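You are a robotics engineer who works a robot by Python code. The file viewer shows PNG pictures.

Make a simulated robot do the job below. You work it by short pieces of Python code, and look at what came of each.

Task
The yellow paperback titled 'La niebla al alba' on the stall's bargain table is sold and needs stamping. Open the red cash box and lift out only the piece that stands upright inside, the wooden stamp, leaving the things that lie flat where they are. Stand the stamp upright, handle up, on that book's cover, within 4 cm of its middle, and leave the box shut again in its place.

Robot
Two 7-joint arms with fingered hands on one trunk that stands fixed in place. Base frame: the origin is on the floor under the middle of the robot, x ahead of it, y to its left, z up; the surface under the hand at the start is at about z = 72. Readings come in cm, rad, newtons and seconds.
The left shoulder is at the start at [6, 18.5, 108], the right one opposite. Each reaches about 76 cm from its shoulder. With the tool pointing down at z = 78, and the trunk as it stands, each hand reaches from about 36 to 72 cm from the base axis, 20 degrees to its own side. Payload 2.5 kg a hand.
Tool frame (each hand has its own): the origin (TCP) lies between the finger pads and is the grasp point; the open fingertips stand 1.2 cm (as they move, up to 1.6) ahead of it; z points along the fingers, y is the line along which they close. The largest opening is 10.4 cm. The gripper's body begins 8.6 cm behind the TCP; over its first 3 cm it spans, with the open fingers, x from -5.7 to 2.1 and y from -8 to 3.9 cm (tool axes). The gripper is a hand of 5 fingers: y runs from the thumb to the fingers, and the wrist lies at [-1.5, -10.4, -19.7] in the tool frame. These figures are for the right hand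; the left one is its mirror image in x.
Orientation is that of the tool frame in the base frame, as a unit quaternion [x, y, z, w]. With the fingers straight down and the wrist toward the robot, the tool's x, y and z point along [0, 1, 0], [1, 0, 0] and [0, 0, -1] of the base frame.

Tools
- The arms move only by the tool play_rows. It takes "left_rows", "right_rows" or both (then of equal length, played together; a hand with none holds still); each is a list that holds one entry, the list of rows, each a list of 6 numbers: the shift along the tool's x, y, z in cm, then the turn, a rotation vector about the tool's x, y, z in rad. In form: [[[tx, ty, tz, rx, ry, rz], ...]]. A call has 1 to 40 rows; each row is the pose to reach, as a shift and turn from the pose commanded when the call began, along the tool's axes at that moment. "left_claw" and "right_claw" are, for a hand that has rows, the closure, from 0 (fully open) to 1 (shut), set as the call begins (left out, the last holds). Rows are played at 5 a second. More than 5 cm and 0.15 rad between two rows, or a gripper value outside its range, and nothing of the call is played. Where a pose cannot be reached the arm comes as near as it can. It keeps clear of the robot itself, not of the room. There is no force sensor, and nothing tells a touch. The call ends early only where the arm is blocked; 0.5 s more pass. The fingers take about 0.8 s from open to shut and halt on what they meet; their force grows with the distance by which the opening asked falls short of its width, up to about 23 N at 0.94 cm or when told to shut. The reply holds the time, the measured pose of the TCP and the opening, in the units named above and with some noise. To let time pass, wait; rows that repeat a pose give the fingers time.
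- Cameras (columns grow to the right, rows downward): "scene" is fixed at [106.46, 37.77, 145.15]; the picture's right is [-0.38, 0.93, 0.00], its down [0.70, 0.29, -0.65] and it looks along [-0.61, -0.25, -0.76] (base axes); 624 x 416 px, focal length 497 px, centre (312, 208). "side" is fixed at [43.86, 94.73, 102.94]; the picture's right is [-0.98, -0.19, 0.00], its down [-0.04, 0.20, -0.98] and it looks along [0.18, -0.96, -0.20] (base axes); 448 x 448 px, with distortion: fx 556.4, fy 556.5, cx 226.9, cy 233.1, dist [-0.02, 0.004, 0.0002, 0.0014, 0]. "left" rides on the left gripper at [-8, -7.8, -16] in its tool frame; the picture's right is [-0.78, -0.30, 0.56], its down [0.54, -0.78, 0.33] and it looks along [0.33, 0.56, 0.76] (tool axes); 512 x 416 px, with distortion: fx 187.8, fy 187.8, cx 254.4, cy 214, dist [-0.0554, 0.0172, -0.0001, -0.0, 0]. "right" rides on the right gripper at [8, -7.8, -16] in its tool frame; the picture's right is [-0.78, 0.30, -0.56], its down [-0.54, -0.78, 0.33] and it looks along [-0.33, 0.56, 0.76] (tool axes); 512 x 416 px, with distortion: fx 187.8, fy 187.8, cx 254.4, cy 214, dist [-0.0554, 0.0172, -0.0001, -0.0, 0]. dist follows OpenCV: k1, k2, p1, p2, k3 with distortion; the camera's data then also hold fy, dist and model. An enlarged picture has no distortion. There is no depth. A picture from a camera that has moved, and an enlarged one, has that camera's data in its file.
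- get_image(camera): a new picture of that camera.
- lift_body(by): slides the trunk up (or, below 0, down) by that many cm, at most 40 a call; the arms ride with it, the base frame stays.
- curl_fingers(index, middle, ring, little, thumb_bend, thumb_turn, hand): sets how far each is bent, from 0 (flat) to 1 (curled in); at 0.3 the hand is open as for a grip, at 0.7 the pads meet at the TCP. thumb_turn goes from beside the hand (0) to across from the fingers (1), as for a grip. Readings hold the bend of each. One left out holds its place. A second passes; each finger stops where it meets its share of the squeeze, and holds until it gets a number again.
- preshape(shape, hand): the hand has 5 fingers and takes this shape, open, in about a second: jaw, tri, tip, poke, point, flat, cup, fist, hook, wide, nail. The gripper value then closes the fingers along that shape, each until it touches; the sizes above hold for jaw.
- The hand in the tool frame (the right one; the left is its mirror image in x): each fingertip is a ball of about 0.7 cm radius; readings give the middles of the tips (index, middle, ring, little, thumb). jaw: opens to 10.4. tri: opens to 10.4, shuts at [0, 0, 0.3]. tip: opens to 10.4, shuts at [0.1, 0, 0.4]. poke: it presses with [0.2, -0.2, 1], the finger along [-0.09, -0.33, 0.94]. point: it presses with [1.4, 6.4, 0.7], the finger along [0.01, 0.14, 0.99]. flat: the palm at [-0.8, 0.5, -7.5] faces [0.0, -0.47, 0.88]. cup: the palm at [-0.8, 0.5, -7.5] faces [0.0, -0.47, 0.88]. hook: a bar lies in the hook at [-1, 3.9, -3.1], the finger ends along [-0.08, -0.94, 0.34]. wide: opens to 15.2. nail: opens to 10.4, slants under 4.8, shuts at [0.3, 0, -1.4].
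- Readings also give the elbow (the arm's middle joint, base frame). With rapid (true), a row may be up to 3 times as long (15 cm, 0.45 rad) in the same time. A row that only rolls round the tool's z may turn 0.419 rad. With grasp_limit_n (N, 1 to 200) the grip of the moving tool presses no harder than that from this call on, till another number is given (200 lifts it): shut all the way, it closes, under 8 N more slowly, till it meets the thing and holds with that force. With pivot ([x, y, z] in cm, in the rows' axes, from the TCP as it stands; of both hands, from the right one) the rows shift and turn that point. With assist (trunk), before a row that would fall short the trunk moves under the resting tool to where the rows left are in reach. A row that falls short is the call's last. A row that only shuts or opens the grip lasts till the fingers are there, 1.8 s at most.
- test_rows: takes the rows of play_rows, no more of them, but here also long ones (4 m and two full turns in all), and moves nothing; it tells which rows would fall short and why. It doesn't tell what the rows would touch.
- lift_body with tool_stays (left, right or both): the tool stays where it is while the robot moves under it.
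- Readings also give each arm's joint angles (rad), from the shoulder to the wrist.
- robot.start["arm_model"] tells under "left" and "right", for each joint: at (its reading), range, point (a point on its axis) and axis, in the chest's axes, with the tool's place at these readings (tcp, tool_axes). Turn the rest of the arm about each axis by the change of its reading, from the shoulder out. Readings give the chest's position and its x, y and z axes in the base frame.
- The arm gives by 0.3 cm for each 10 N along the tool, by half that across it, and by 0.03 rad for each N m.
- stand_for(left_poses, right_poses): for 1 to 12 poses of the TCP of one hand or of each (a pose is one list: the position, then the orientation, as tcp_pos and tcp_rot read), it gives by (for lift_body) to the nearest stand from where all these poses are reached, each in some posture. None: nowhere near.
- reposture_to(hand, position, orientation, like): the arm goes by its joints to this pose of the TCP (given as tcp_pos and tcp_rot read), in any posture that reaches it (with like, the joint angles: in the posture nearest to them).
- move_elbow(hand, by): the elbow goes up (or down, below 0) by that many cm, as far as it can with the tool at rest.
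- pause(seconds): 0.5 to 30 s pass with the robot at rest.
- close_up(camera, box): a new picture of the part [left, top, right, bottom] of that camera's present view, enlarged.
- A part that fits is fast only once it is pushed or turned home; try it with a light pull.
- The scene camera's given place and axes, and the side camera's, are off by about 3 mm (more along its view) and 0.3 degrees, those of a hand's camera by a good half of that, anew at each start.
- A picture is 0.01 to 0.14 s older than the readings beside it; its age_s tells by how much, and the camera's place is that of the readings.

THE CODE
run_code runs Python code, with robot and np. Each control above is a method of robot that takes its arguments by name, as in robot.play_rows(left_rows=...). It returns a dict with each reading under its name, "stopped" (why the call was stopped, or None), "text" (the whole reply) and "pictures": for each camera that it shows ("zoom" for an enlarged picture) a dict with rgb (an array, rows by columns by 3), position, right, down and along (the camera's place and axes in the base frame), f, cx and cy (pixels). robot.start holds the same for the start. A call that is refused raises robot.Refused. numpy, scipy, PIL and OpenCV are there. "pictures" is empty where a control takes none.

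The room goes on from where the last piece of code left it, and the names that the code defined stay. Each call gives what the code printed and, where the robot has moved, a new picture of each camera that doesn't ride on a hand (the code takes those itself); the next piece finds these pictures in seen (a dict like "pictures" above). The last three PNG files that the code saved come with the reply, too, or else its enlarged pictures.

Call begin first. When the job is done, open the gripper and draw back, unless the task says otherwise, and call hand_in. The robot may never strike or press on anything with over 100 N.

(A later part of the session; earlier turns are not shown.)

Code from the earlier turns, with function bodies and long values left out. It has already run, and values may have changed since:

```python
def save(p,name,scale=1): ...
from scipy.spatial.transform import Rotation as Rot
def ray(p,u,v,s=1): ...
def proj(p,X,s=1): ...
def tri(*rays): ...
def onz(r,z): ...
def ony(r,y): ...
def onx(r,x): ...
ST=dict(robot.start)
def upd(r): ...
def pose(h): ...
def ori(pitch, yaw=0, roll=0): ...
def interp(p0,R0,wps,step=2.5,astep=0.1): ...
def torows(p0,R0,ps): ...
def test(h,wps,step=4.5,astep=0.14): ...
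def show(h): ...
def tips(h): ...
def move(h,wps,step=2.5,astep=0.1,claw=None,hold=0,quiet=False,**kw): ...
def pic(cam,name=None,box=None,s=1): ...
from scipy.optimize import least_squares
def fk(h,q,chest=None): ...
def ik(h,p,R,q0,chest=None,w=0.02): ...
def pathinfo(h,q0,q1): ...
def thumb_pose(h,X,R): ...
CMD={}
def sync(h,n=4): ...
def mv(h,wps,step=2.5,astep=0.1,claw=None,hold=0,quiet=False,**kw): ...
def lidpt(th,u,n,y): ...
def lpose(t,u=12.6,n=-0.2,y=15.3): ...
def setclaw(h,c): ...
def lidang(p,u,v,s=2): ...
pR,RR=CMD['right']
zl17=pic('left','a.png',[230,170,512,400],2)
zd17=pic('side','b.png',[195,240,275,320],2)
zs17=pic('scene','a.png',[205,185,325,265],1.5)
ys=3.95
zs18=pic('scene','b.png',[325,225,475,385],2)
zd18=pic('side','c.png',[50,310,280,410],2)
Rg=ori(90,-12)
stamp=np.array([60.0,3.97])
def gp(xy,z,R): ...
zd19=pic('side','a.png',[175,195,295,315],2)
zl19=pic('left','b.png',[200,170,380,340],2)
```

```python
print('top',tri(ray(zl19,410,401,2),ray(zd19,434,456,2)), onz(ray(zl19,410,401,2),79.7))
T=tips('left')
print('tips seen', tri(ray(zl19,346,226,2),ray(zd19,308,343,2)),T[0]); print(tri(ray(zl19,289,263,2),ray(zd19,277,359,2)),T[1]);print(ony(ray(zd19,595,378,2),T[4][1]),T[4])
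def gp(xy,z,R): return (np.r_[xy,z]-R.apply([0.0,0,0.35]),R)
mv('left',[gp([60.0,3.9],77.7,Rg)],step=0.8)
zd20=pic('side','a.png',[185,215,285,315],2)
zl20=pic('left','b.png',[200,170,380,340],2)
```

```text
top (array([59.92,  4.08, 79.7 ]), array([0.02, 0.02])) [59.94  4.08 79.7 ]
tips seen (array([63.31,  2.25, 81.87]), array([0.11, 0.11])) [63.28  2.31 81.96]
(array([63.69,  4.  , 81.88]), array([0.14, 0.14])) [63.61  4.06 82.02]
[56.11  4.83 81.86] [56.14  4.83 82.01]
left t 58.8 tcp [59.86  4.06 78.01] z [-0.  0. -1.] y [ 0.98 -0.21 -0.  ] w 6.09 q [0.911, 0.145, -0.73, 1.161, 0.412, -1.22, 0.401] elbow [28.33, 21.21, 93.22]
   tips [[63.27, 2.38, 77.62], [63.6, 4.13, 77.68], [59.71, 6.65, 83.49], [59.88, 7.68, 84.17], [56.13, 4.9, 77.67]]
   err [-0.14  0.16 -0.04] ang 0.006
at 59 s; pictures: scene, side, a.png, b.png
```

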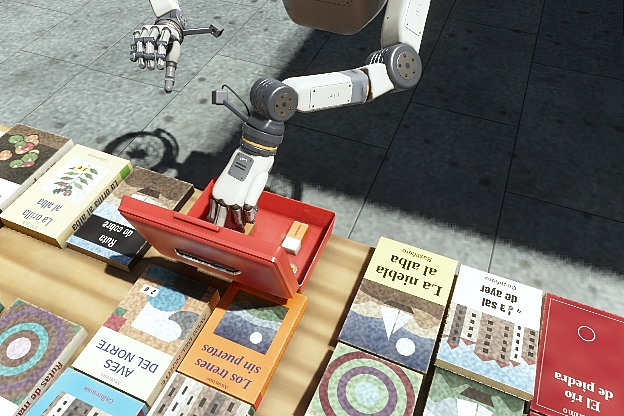

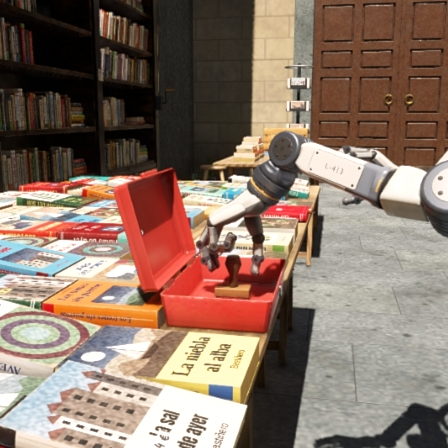

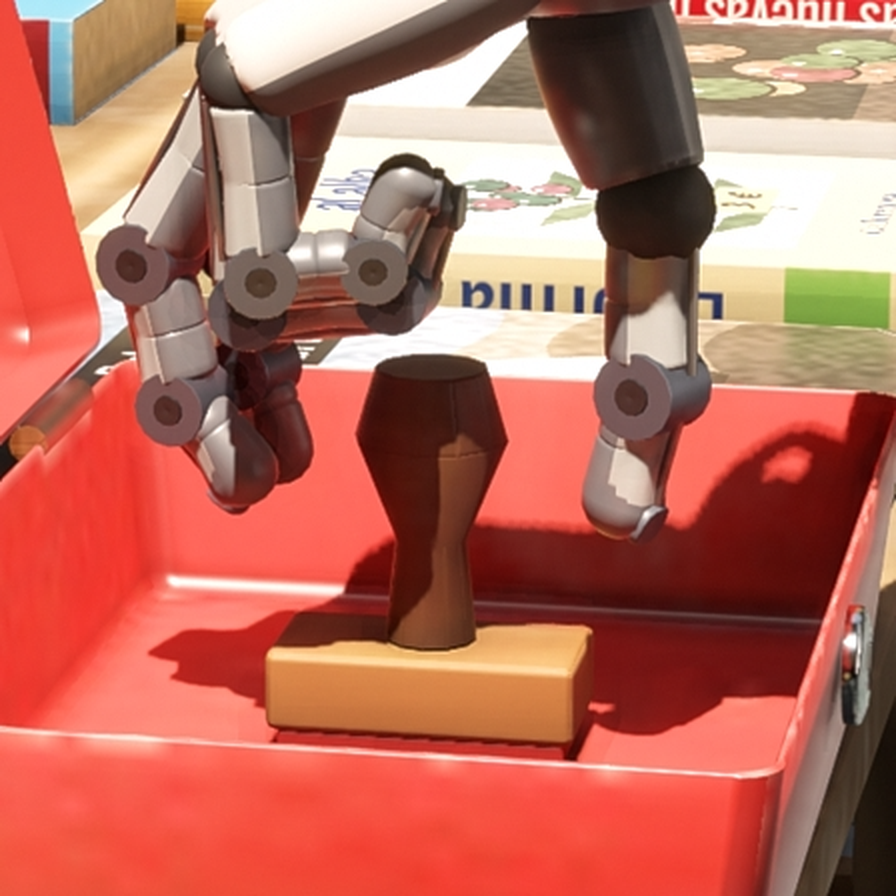

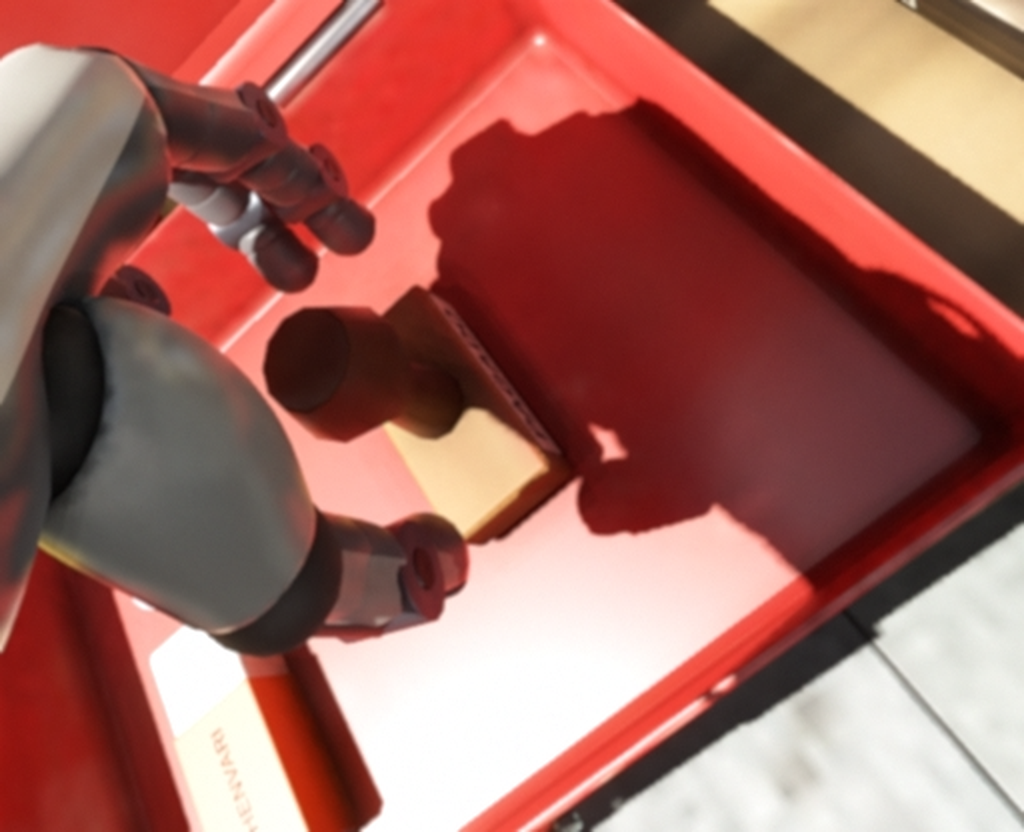

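```python
g=gp([60.03,3.93],77.9,Rg)
mv('left',[g],claw=0.6,hold=2,quiet=True)
mv('left',[g],claw=1.0,hold=7,grasp_limit_n=7)
print(ST['left_fingertips'],ST['left_bend'])
zd21=pic('side','a.png',[185,215,285,315],2)
zl21=pic('left','b.png',[200,170,380,340],2)
```

```text
left t 62.5 tcp [59.89  3.9  78.07] z [-0.  0. -1.] y [ 0.98 -0.21 -0.  ] w 1.93 q [0.915, 0.145, -0.73, 1.164, 0.412, -1.225, 0.401] elbow [28.33, 21.21, 93.22]
   tips [[61.35, 2.72, 77.76], [61.73, 4.46, 77.67], [59.91, 6.41, 84.54], [60.06, 7.7, 85.07], [58.43, 4.27, 77.74]]
   err [-0.14 -0.03 -0.18] ang 0.006
[[-0.84, 1.68, 0.31], [0.94, 1.68, 0.4], [2.46, -0.53, -6.47], [3.76, -0.66, -6.99], [0.05, -1.51, 0.33]] [0.63, 0.63, 1.0, 1.0, 0.63, 1.0]
at 62 s; pictures: scene, side, a.png, b.png
```

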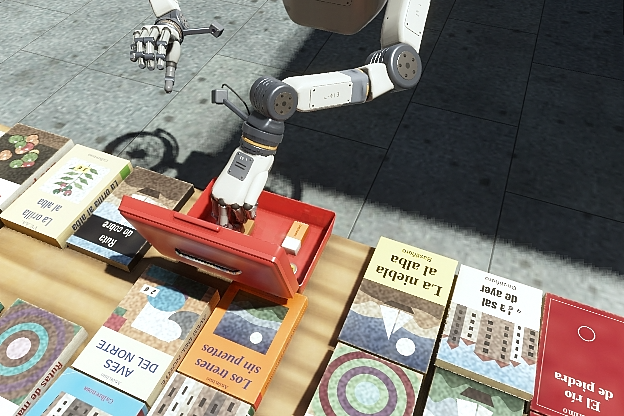

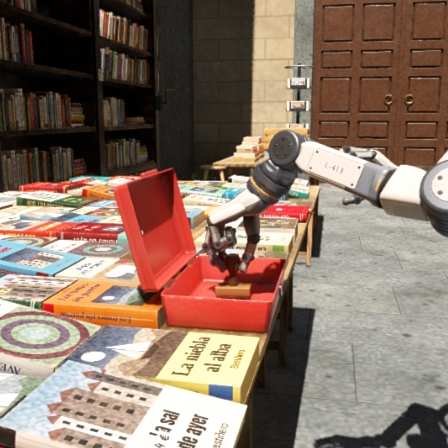

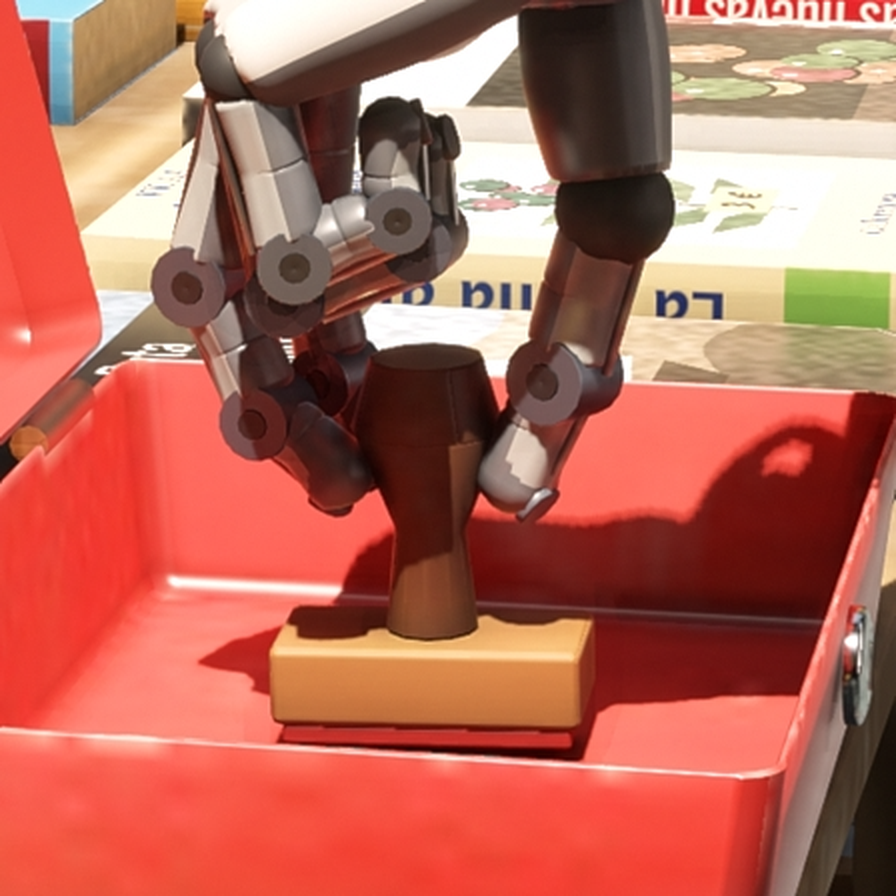

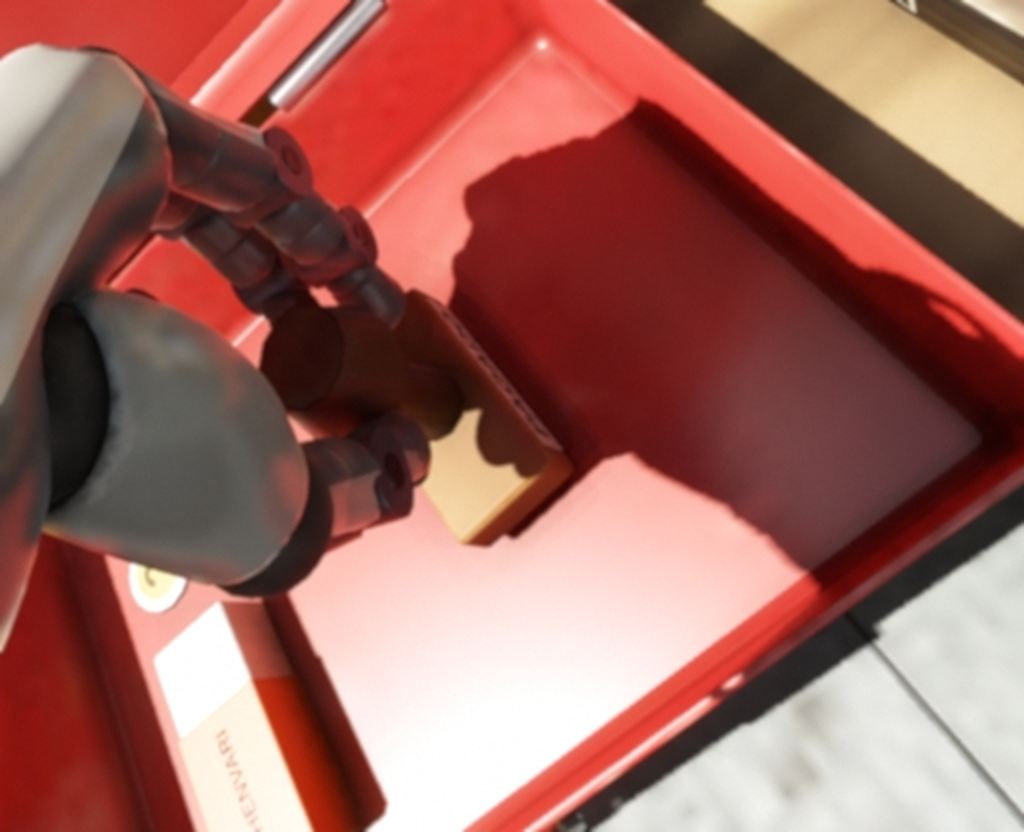

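```python
mv('left',[gp([60.03,3.93],81,Rg)],step=0.8)
zd22=pic('side','a.png',[185,195,285,295],2)
if ST['left_width']>1.5:
    mv('left',[gp([59.5,3.93],89,Rg)],step=1.2)
    zd23=pic('side','b.png',[185,165,285,265],2)
    zl23=pic('left','c.png',[200,170,420,380],2)
```

```text
left t 63.8 tcp [59.99  3.99 81.25] z [-0.  0. -1.] y [ 0.98 -0.21 -0.  ] w 1.81 q [0.962, 0.147, -0.709, 1.204, 0.435, -1.307, 0.398] elbow [29.01, 21.13, 93.85]
   tips [[61.45, 2.81, 80.94], [61.83, 4.55, 80.85], [60.17, 6.53, 87.92], [60.16, 7.79, 88.25], [58.53, 4.36, 80.92]]
   err [-0.04  0.06 -0.1 ] ang 0.006
left t 65.5 tcp [59.45  4.03 89.29] z [-0.  0. -1.] y [ 0.98 -0.21 -0.  ] w 1.83 q [1.093, 0.14, -0.66, 1.281, 0.485, -1.51, 0.398] elbow [30.6, 21.16, 97.34]
   tips [[60.91, 2.85, 88.98], [61.32, 4.56, 88.99], [59.63, 6.57, 95.96], [59.62, 7.83, 96.29], [57.99, 4.4, 88.96]]
   err [-0.05  0.1  -0.06] ang 0.006
at 66 s; pictures: scene, side, a.png, b.png, c.png
```

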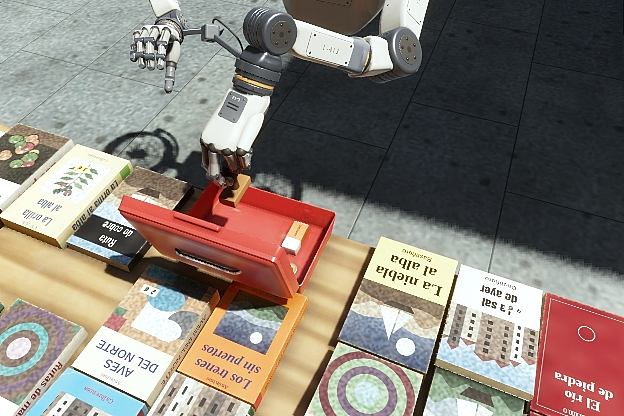

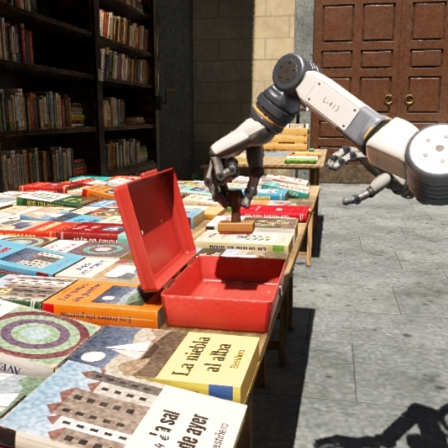

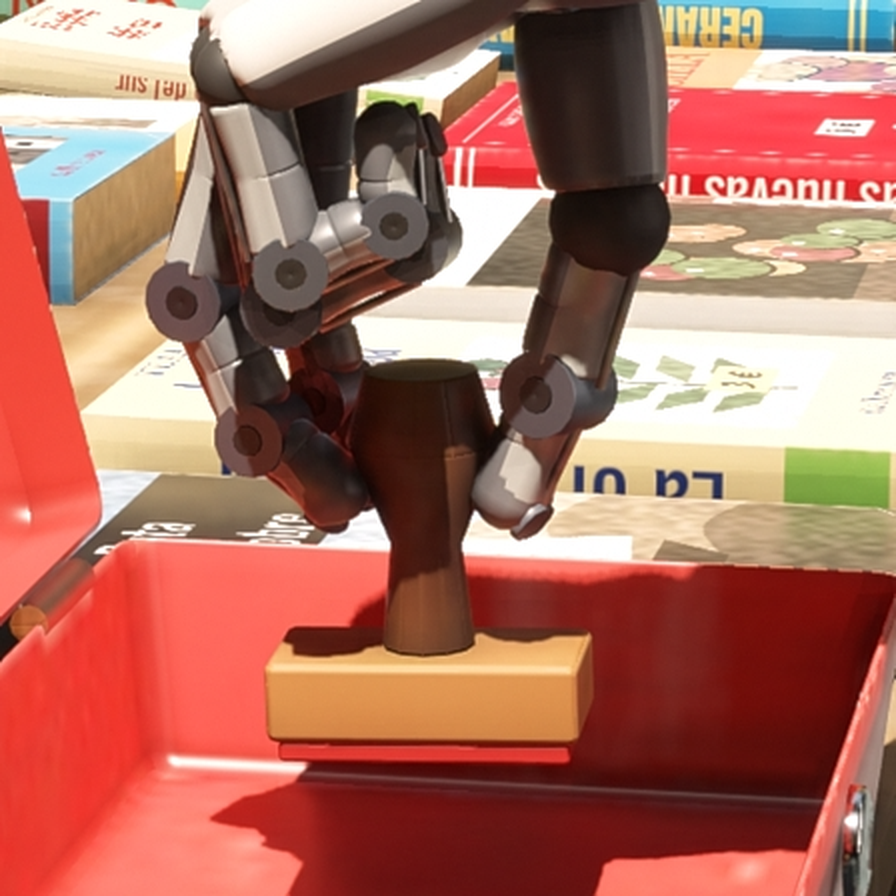

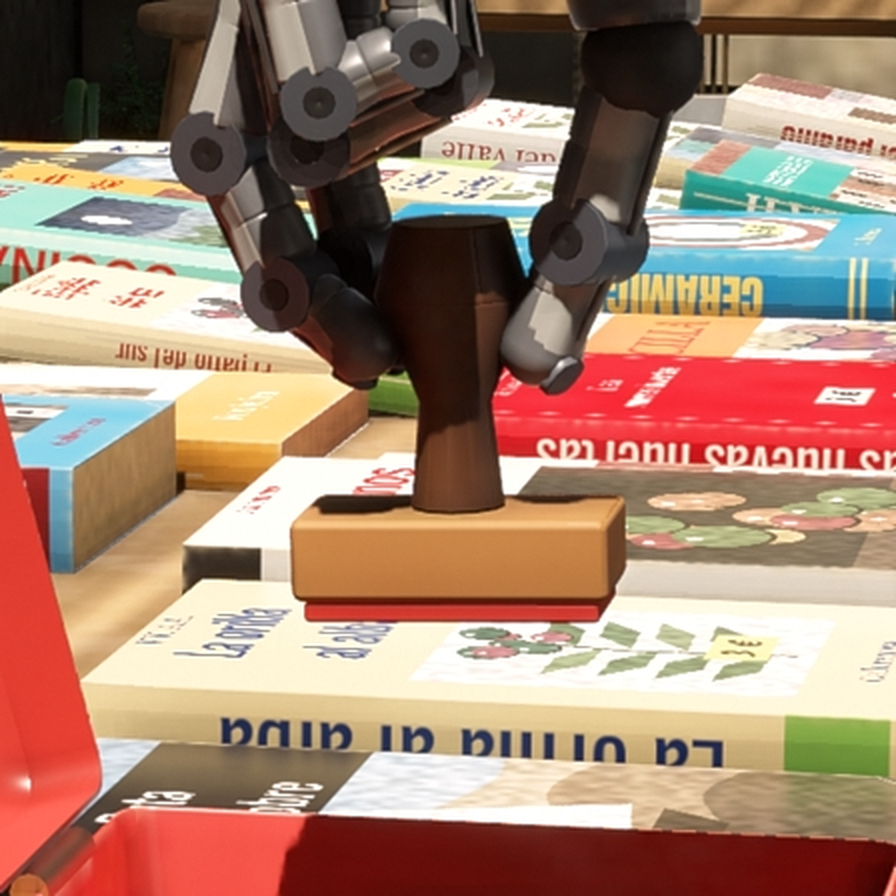

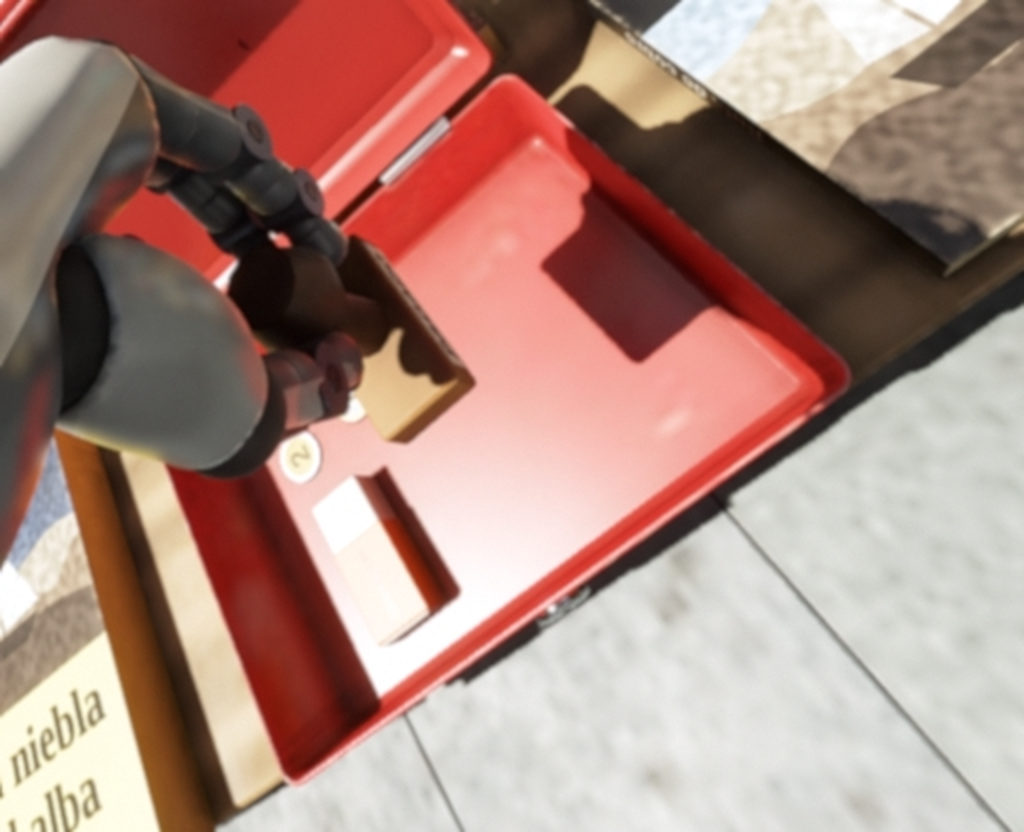

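```python
print('bottom',ony(ray(zd23,305,619,2),5.1),ony(ray(zd23,598,621,2),5.1),'top',ony(ray(zd23,449,221,2),4.0), 'cmd',CMD['left'][0])
Rp=ori(90,0)
mv('left',[gp([59.5,20,],89,ori(90,-6)),gp([60.5,28],88.5,Rp),gp([62.8,35.0],87,Rp),gp([62.8,35.0],83.5,Rp)],step=1.6)
zd24=pic('side','a.png',[100,240,260,400],2)
zl24=pic('left','b.png',[160,120,450,416],2)
zs24=pic('scene','c.png',[325,225,475,385],1.5)
```

```text
bottom [62.14  5.1  83.64] [56.59  5.1  83.82] top [59.61  4.   91.07] cmd [59.5   3.93 89.35]
left t 71.1 tcp [62.59 35.01 83.78] z [ 0. -0. -1.] y [1. 0. 0.] w 1.48 q [1.058, 0.572, -0.393, 0.852, 0.724, -1.192, -0.126] elbow [27.27, 32.45, 98.36]
   tips [[63.77, 34.2, 83.45], [63.89, 35.89, 83.5], [62.21, 37.56, 90.44], [61.93, 38.79, 90.76], [61.59, 34.99, 83.58]]
   err [-0.21  0.01 -0.07] ang 0.003
at 71 s; pictures: scene, side, a.png, b.png, c.png
```

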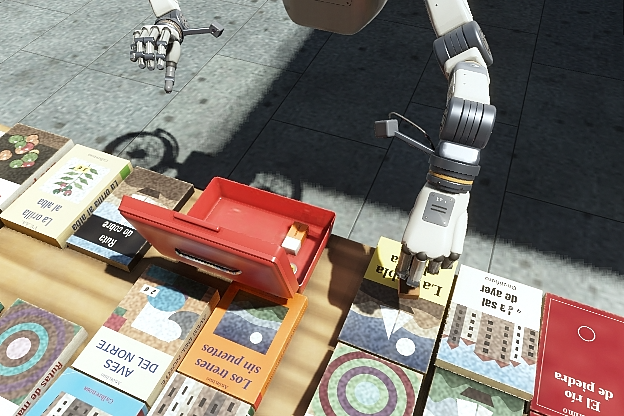

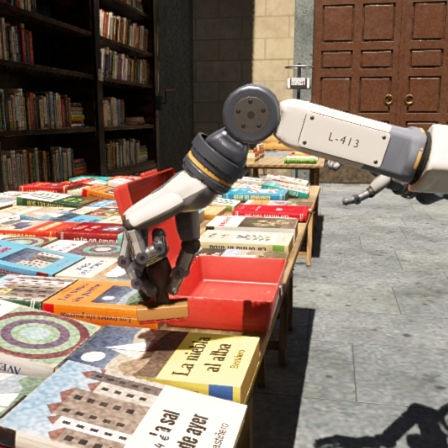

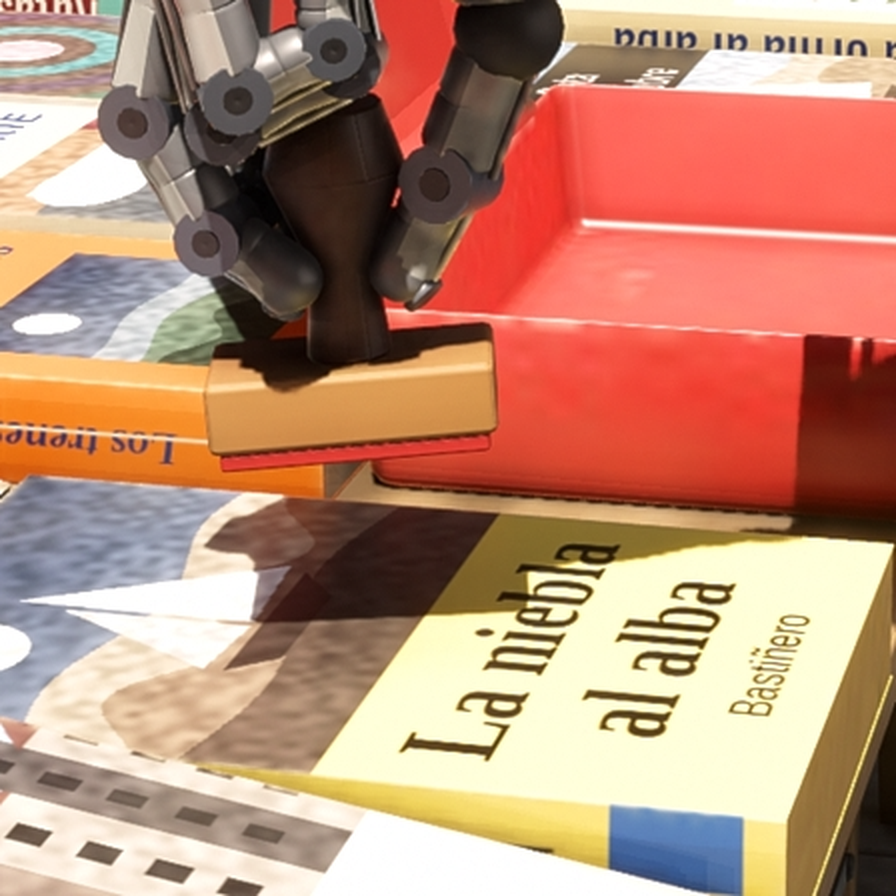

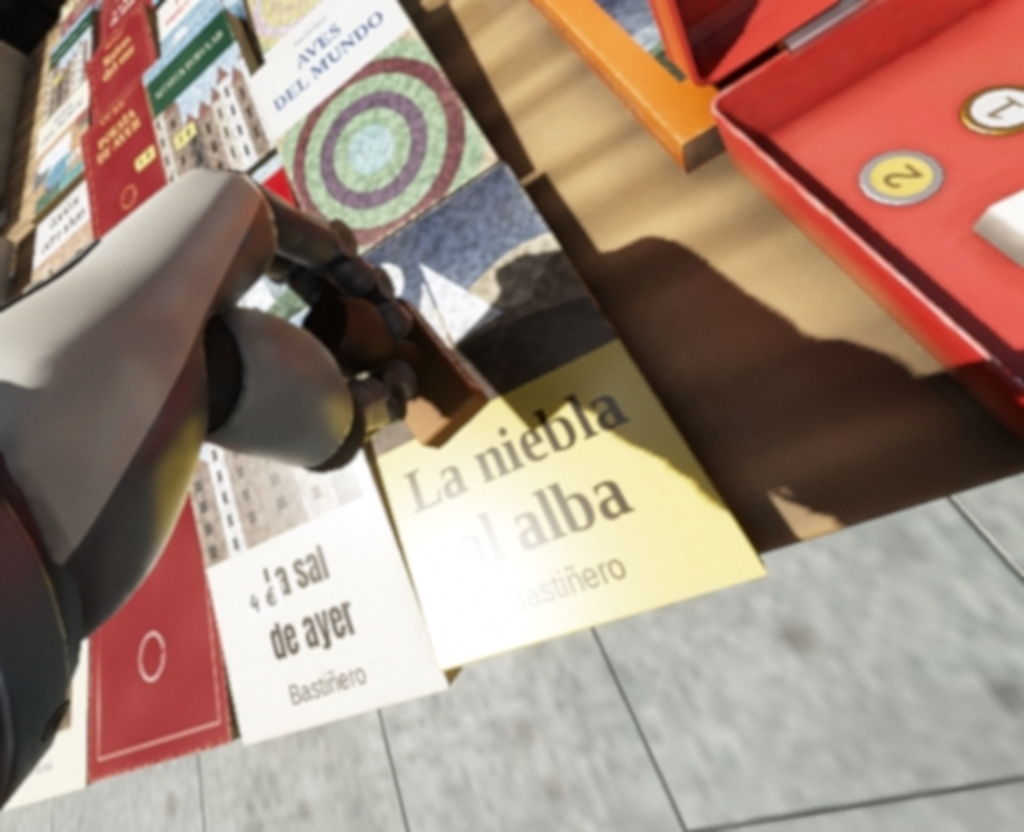

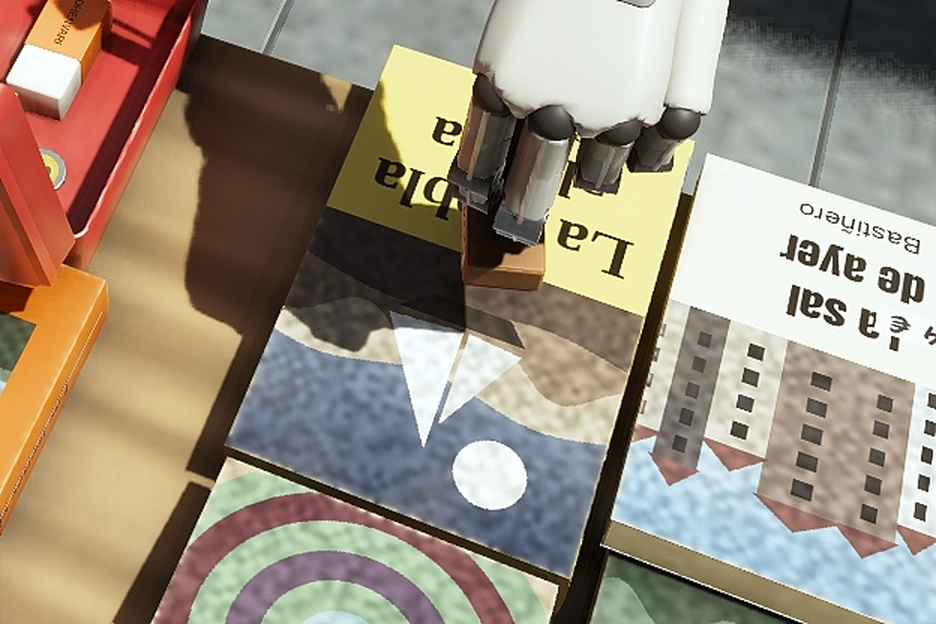

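```python
for n,(a,b) in dict(FR=((765,574),(893,543)),FL=((443,670),(789,824)),yR=((617,339),(499,515)),BR=((504,164),(35,476))).items():
    print(n,tri(ray(zl24,*a,2),ray(zd24,*b,2)))
a,b=2.93,1.33
obs=[(zd24,2,(a,b,1.85),(207,371)),(zd24,2,(-a,b,1.85),(495,342)),(zd24,2,(a,b,.42),(212,452)),(zd24,2,(-a,b,.42),(497,429)),(zd24,2,(-a,-b,1.85),(490,324)),(zd24,2,(a,-b,1.85),(216,343)),
     (zd24,2,(2.77,1.17,0),(222,470)),(zd24,2,(-2.77,1.17,0),(490,449)),(zd24,2,(0,0,5.9),(333,168)),
     (zl24,2,(-a,b,1.85),(427,445)),(zl24,2,(-a,-b,1.85),(472,394)),(zl24,2,(-a,-b,.42),(487,399)),(zl24,2,(0,0,7.3),(325,318))]
def fit(obs,x0):
    def f(x): return np.concatenate([(proj(p,x[:3]+Rot.from_rotvec(x[3:]).apply(m),s)-uv)/(p['f']*s)*np.linalg.norm(x[:3]-p['position']) for p,s,m,uv in obs])
    s=least_squares(f,x0); print('res',s.fun.round(2)); return s.x
x=fit(obs,np.array([62.6,35,79,0,0,0.2]));Rs=Rot.from_rotvec(x[3:]);print(x[:3],Rs.apply([0,0,1]),Rs.as_euler('xyz',degrees=True))
```

```text
FR (array([52.21, 28.18, 75.33]), array([0.01, 0.01]))
FL (array([52.43, 41.72, 75.2 ]), array([0.04, 0.04]))
yR (array([61.6 , 27.93, 75.22]), array([0.04, 0.04]))
BR (array([73.26, 27.76, 75.31]), array([0.05, 0.05]))
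res [-0.05  0.22 -0.08  0.23 -0.02 -0.06 -0.01 -0.2  -0.13 -0.08 -0.16  0.1  -0.02 -0.09  0.   -0.24 -0.03 -0.15 -0.08 -0.05  0.11  0.02  0.07  0.17
  0.15  0.21]
[62.69 35.33 79.83] [ 0.08 -0.05  1.  ] [ 3.86  3.41 18.31]
at 71 s; pictures: none, as the robot has not moved
```

```python
up=Rs.apply([0,0,1]); cor=Rot.from_rotvec(np.cross(up,[0,0,1])*0.85)
pL,RL=CMD['left']; base=x[:3].copy()
tgt=np.array([62.8,34.8,76.5])
p2=tgt+cor.apply(pL-base); R2=cor*RL
print(p2)
mv('left',[(p2,R2)],step=0.8,astep=0.03)
zd25=pic('side','a.png',[110,285,210,385],2)
zl25=pic('left','b.png',[220,200,340,300],2)
zs25=pic('scene','c.png',[365,265,445,335],1.5)
```

```text
[62.65 34.62 80.53]
left t 72.7 tcp [62.53 34.54 80.52] z [ 0.06 -0.04 -1.  ] y [ 1.   -0.    0.07] w 1.48 q [0.918, 0.588, -0.344, 0.929, 0.759, -1.075, -0.117] elbow [25.53, 33.0, 95.77]
   tips [[63.73, 33.72, 80.3], [63.85, 35.41, 80.29], [61.72, 37.35, 87.04], [61.43, 38.59, 87.29], [61.55, 34.51, 80.26]]
   err [-0.12 -0.08 -0.01] ang 0.004
at 73 s; pictures: scene, side, a.png, b.png, c.png
```

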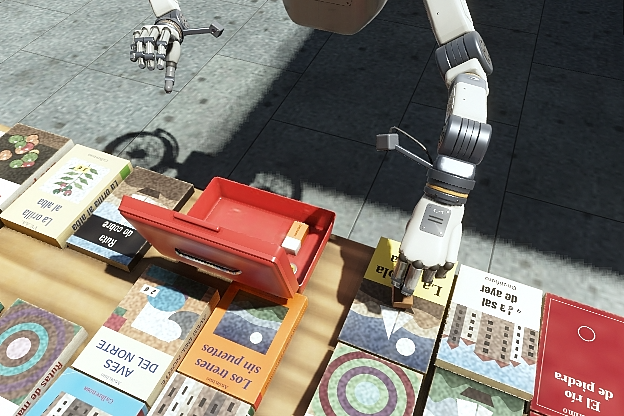

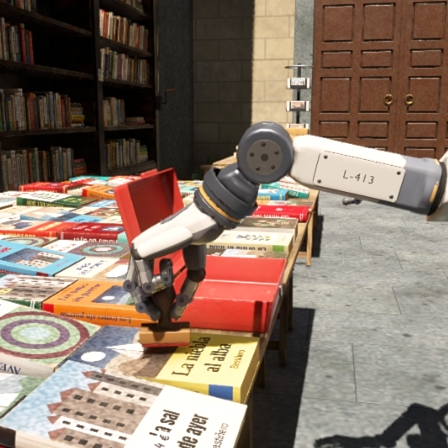

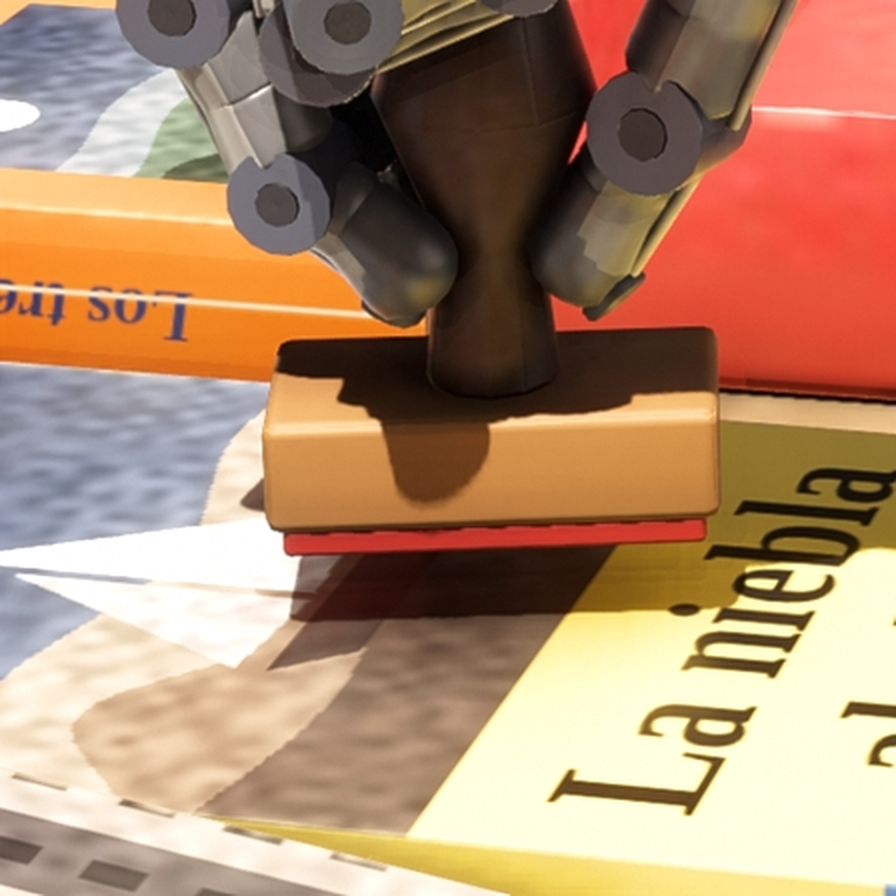

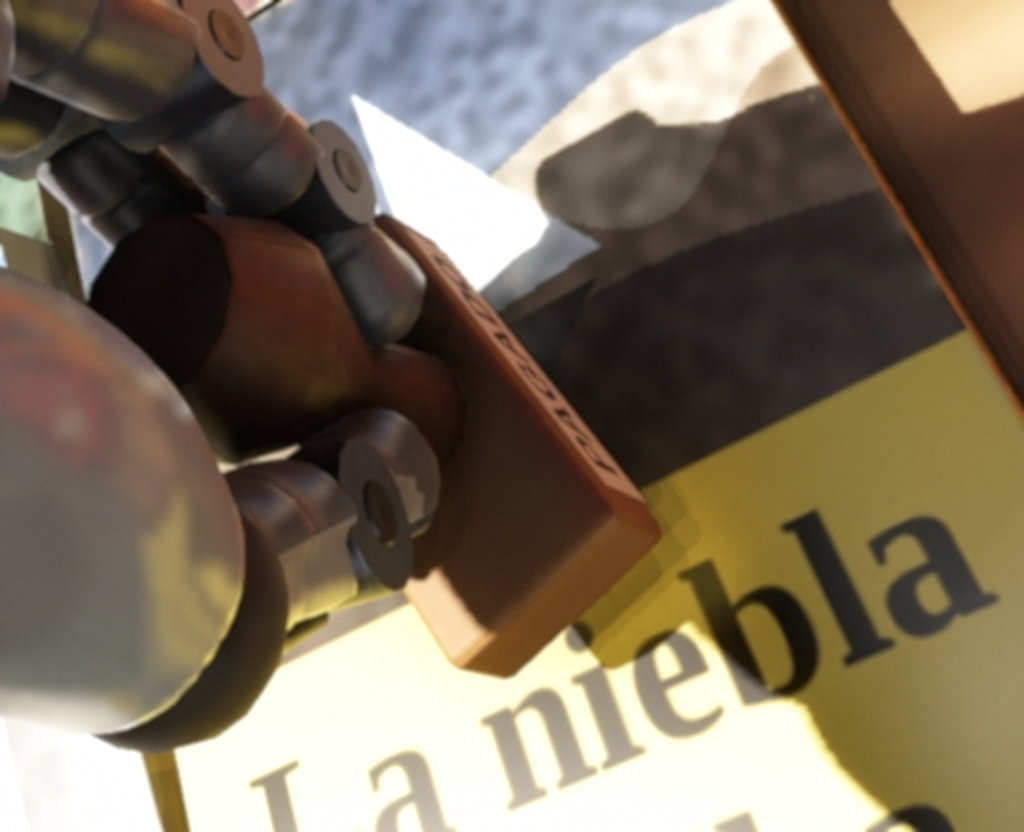

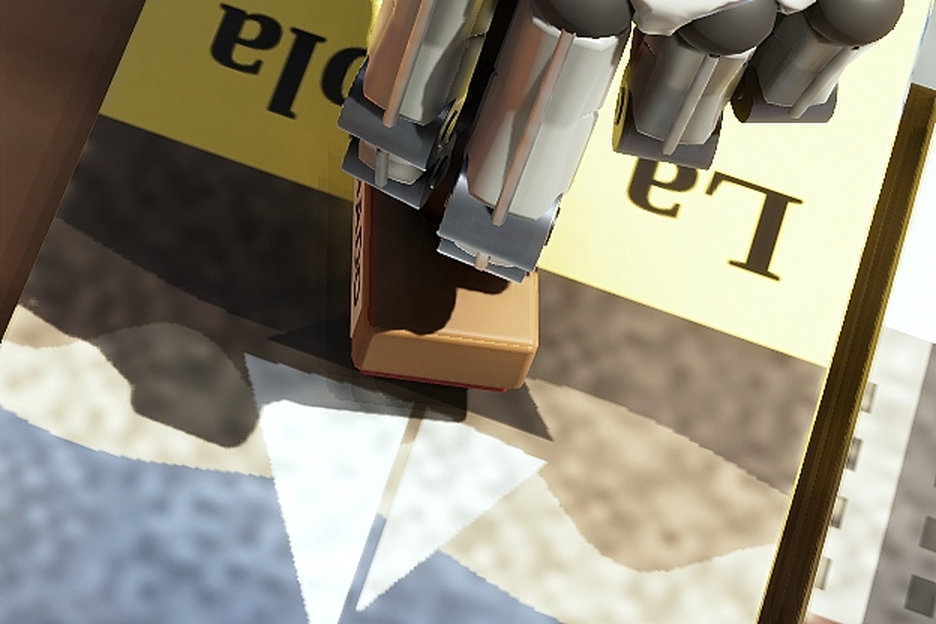

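```python
def fit2(obs,x0):
    def f(x): return np.concatenate([(proj(p,x[:3]+Rot.from_rotvec(x[3:6]).apply(m)+(x[6:9] if p is zs25 else 0),s)-uv)/(p['f']*s)*np.linalg.norm(x[:3]-p['position']) for p,s,m,uv in obs]+[0.05*x[6:9]])
    s=least_squares(f,x0); print('res',s.fun.round(2)); return s.x
a,b,zt,zb=2.93,1.33,1.8,0.38
obs=[(zd25,2,(a,b,zt),(268,428)),(zd25,2,(-a,b,zt),(716,404)),(zd25,2,(a,-b,zt),(279,343)),(zd25,2,(-a,-b,zt),(714,328)),(zd25,2,(a,b,zb),(270,528)),(zd25,2,(-a,b,zb),(717,514)),
 (zd25,2,(2.77,1.17,0),(285,554)),(zd25,2,(-2.77,1.17,0),(706,540)),(zd25,2,(0,0,5.9),(483,86)),
 (zl25,2,(-a,-b,zt),(618,513)),(zl25,2,(-a,b,zt),(462,662)),(zl25,2,(-a,-b,zb),(660,533)),(zl25,2,(-a,b,zb),(508,677)),(zl25,2,(a,-b,zt),(378,218)),(zl25,2,(0,0,7.3),(160,297)),
 (zs25,1.5,(a,-b,zt),(369,331)),(zs25,1.5,(a,b,zt),(536,347)),(zs25,1.5,(a,-b,zb),(355,370)),(zs25,1.5,(a,b,zb),(525,388))]
x=fit2(obs,np.array([62.6,35,76.5,0,0,0.2,0,0,0]));Rs=Rot.from_rotvec(x[3:6]);print(x,Rs.apply([0,0,1]),Rs.as_euler('xyz',degrees=True))
print([ (x[:3]+Rs.apply([i*2.77,j*1.17,0])).round(2) for i in(-1,1) for j in (-1,1)])
```

```text
res [-0.05 -0.01 -0.01  0.05 -0.02  0.07 -0.05  0.03 -0.01  0.    0.01 -0.08 -0.02 -0.06 -0.   -0.13 -0.01  0.01 -0.07  0.06  0.01 -0.03 -0.01  0.09
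  0.11 -0.04 -0.01  0.02  0.06  0.04  0.07 -0.04 -0.04  0.    0.09  0.02 -0.12  0.02  0.06  0.04  0.1 ]
[62.73 34.58 76.61 -0.03  0.01  0.27  1.11  0.7   2.  ] [0.   0.03 1.  ] [-1.49  0.63 15.68]
[array([60.38, 32.71, 76.67]), array([59.74, 34.96, 76.61]), array([65.71, 34.2 , 76.61]), array([65.08, 36.46, 76.55])]
at 73 s; pictures: none, as the robot has not moved
```

```python
pL,RL=CMD['left']
mv('left',[(pL+[0,0.1,-1.4],RL)],step=0.25,hold=2)
zd26=pic('side','a.png',[110,285,210,385],2)
zl26=pic('left','b.png',[220,200,340,300],2)
```

```text
left t 74.4 tcp [62.51 34.69 79.25] z [ 0.07 -0.04 -1.  ] y [1.   0.   0.07] w 1.47 q [0.909, 0.576, -0.342, 0.894, 0.763, -1.038, -0.138] elbow [25.61, 32.65, 95.35]
   tips [[63.71, 33.87, 79.04], [63.76, 35.62, 79.05], [61.69, 37.5, 85.77], [61.39, 38.74, 86.01], [61.53, 34.66, 78.98]]
   err [-0.14 -0.03  0.12] ang 0.005
at 74 s; pictures: scene, side, a.png, b.png
```

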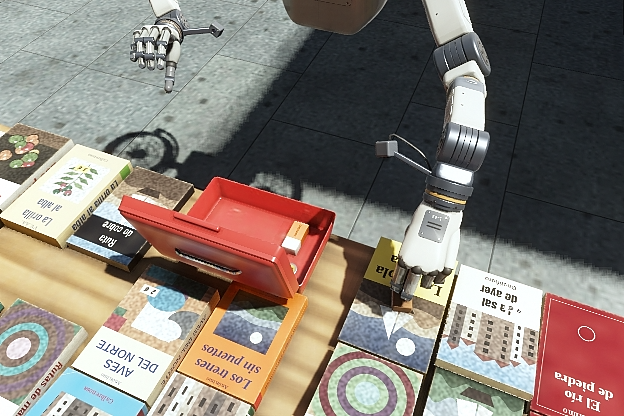

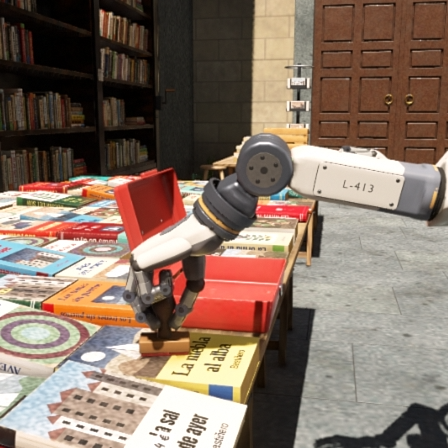

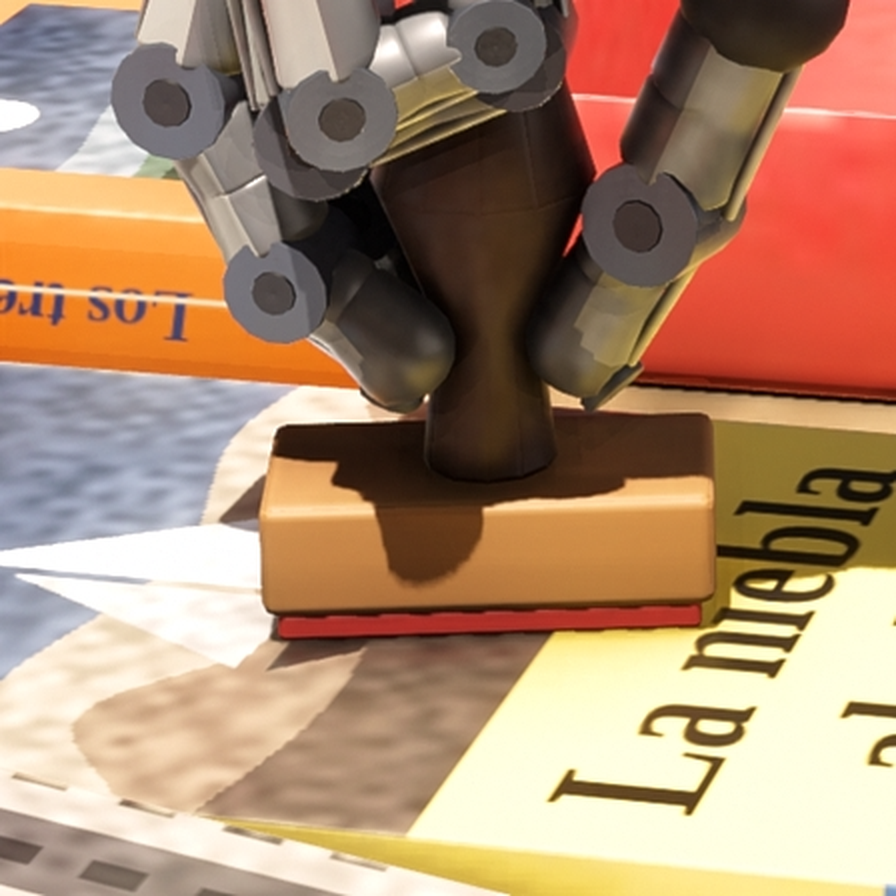

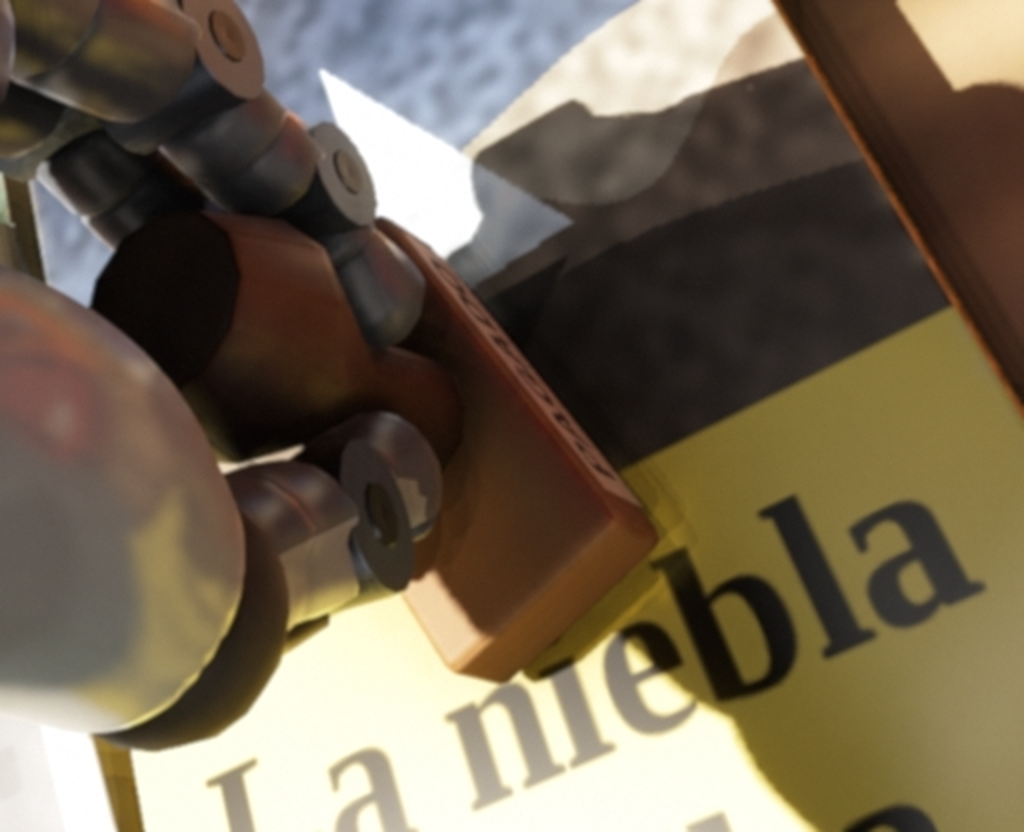

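```python
g=CMD['left']
for c in [0.84,0.78,0.7,0.58,0.45,0.35]:
    mv('left',[g],claw=c,hold=1,quiet=True); print(c,ST['left_width'])
zd27=pic('side','a.png',[100,265,220,385],2)
zl27=pic('left','b.png',[200,180,360,320],2)
```

```text
0.84 1.64
0.78 2.17
0.7 3.1
0.58 4.27
0.45 5.5
0.35 6.63
at 80 s; pictures: scene, side, a.png, b.png
```

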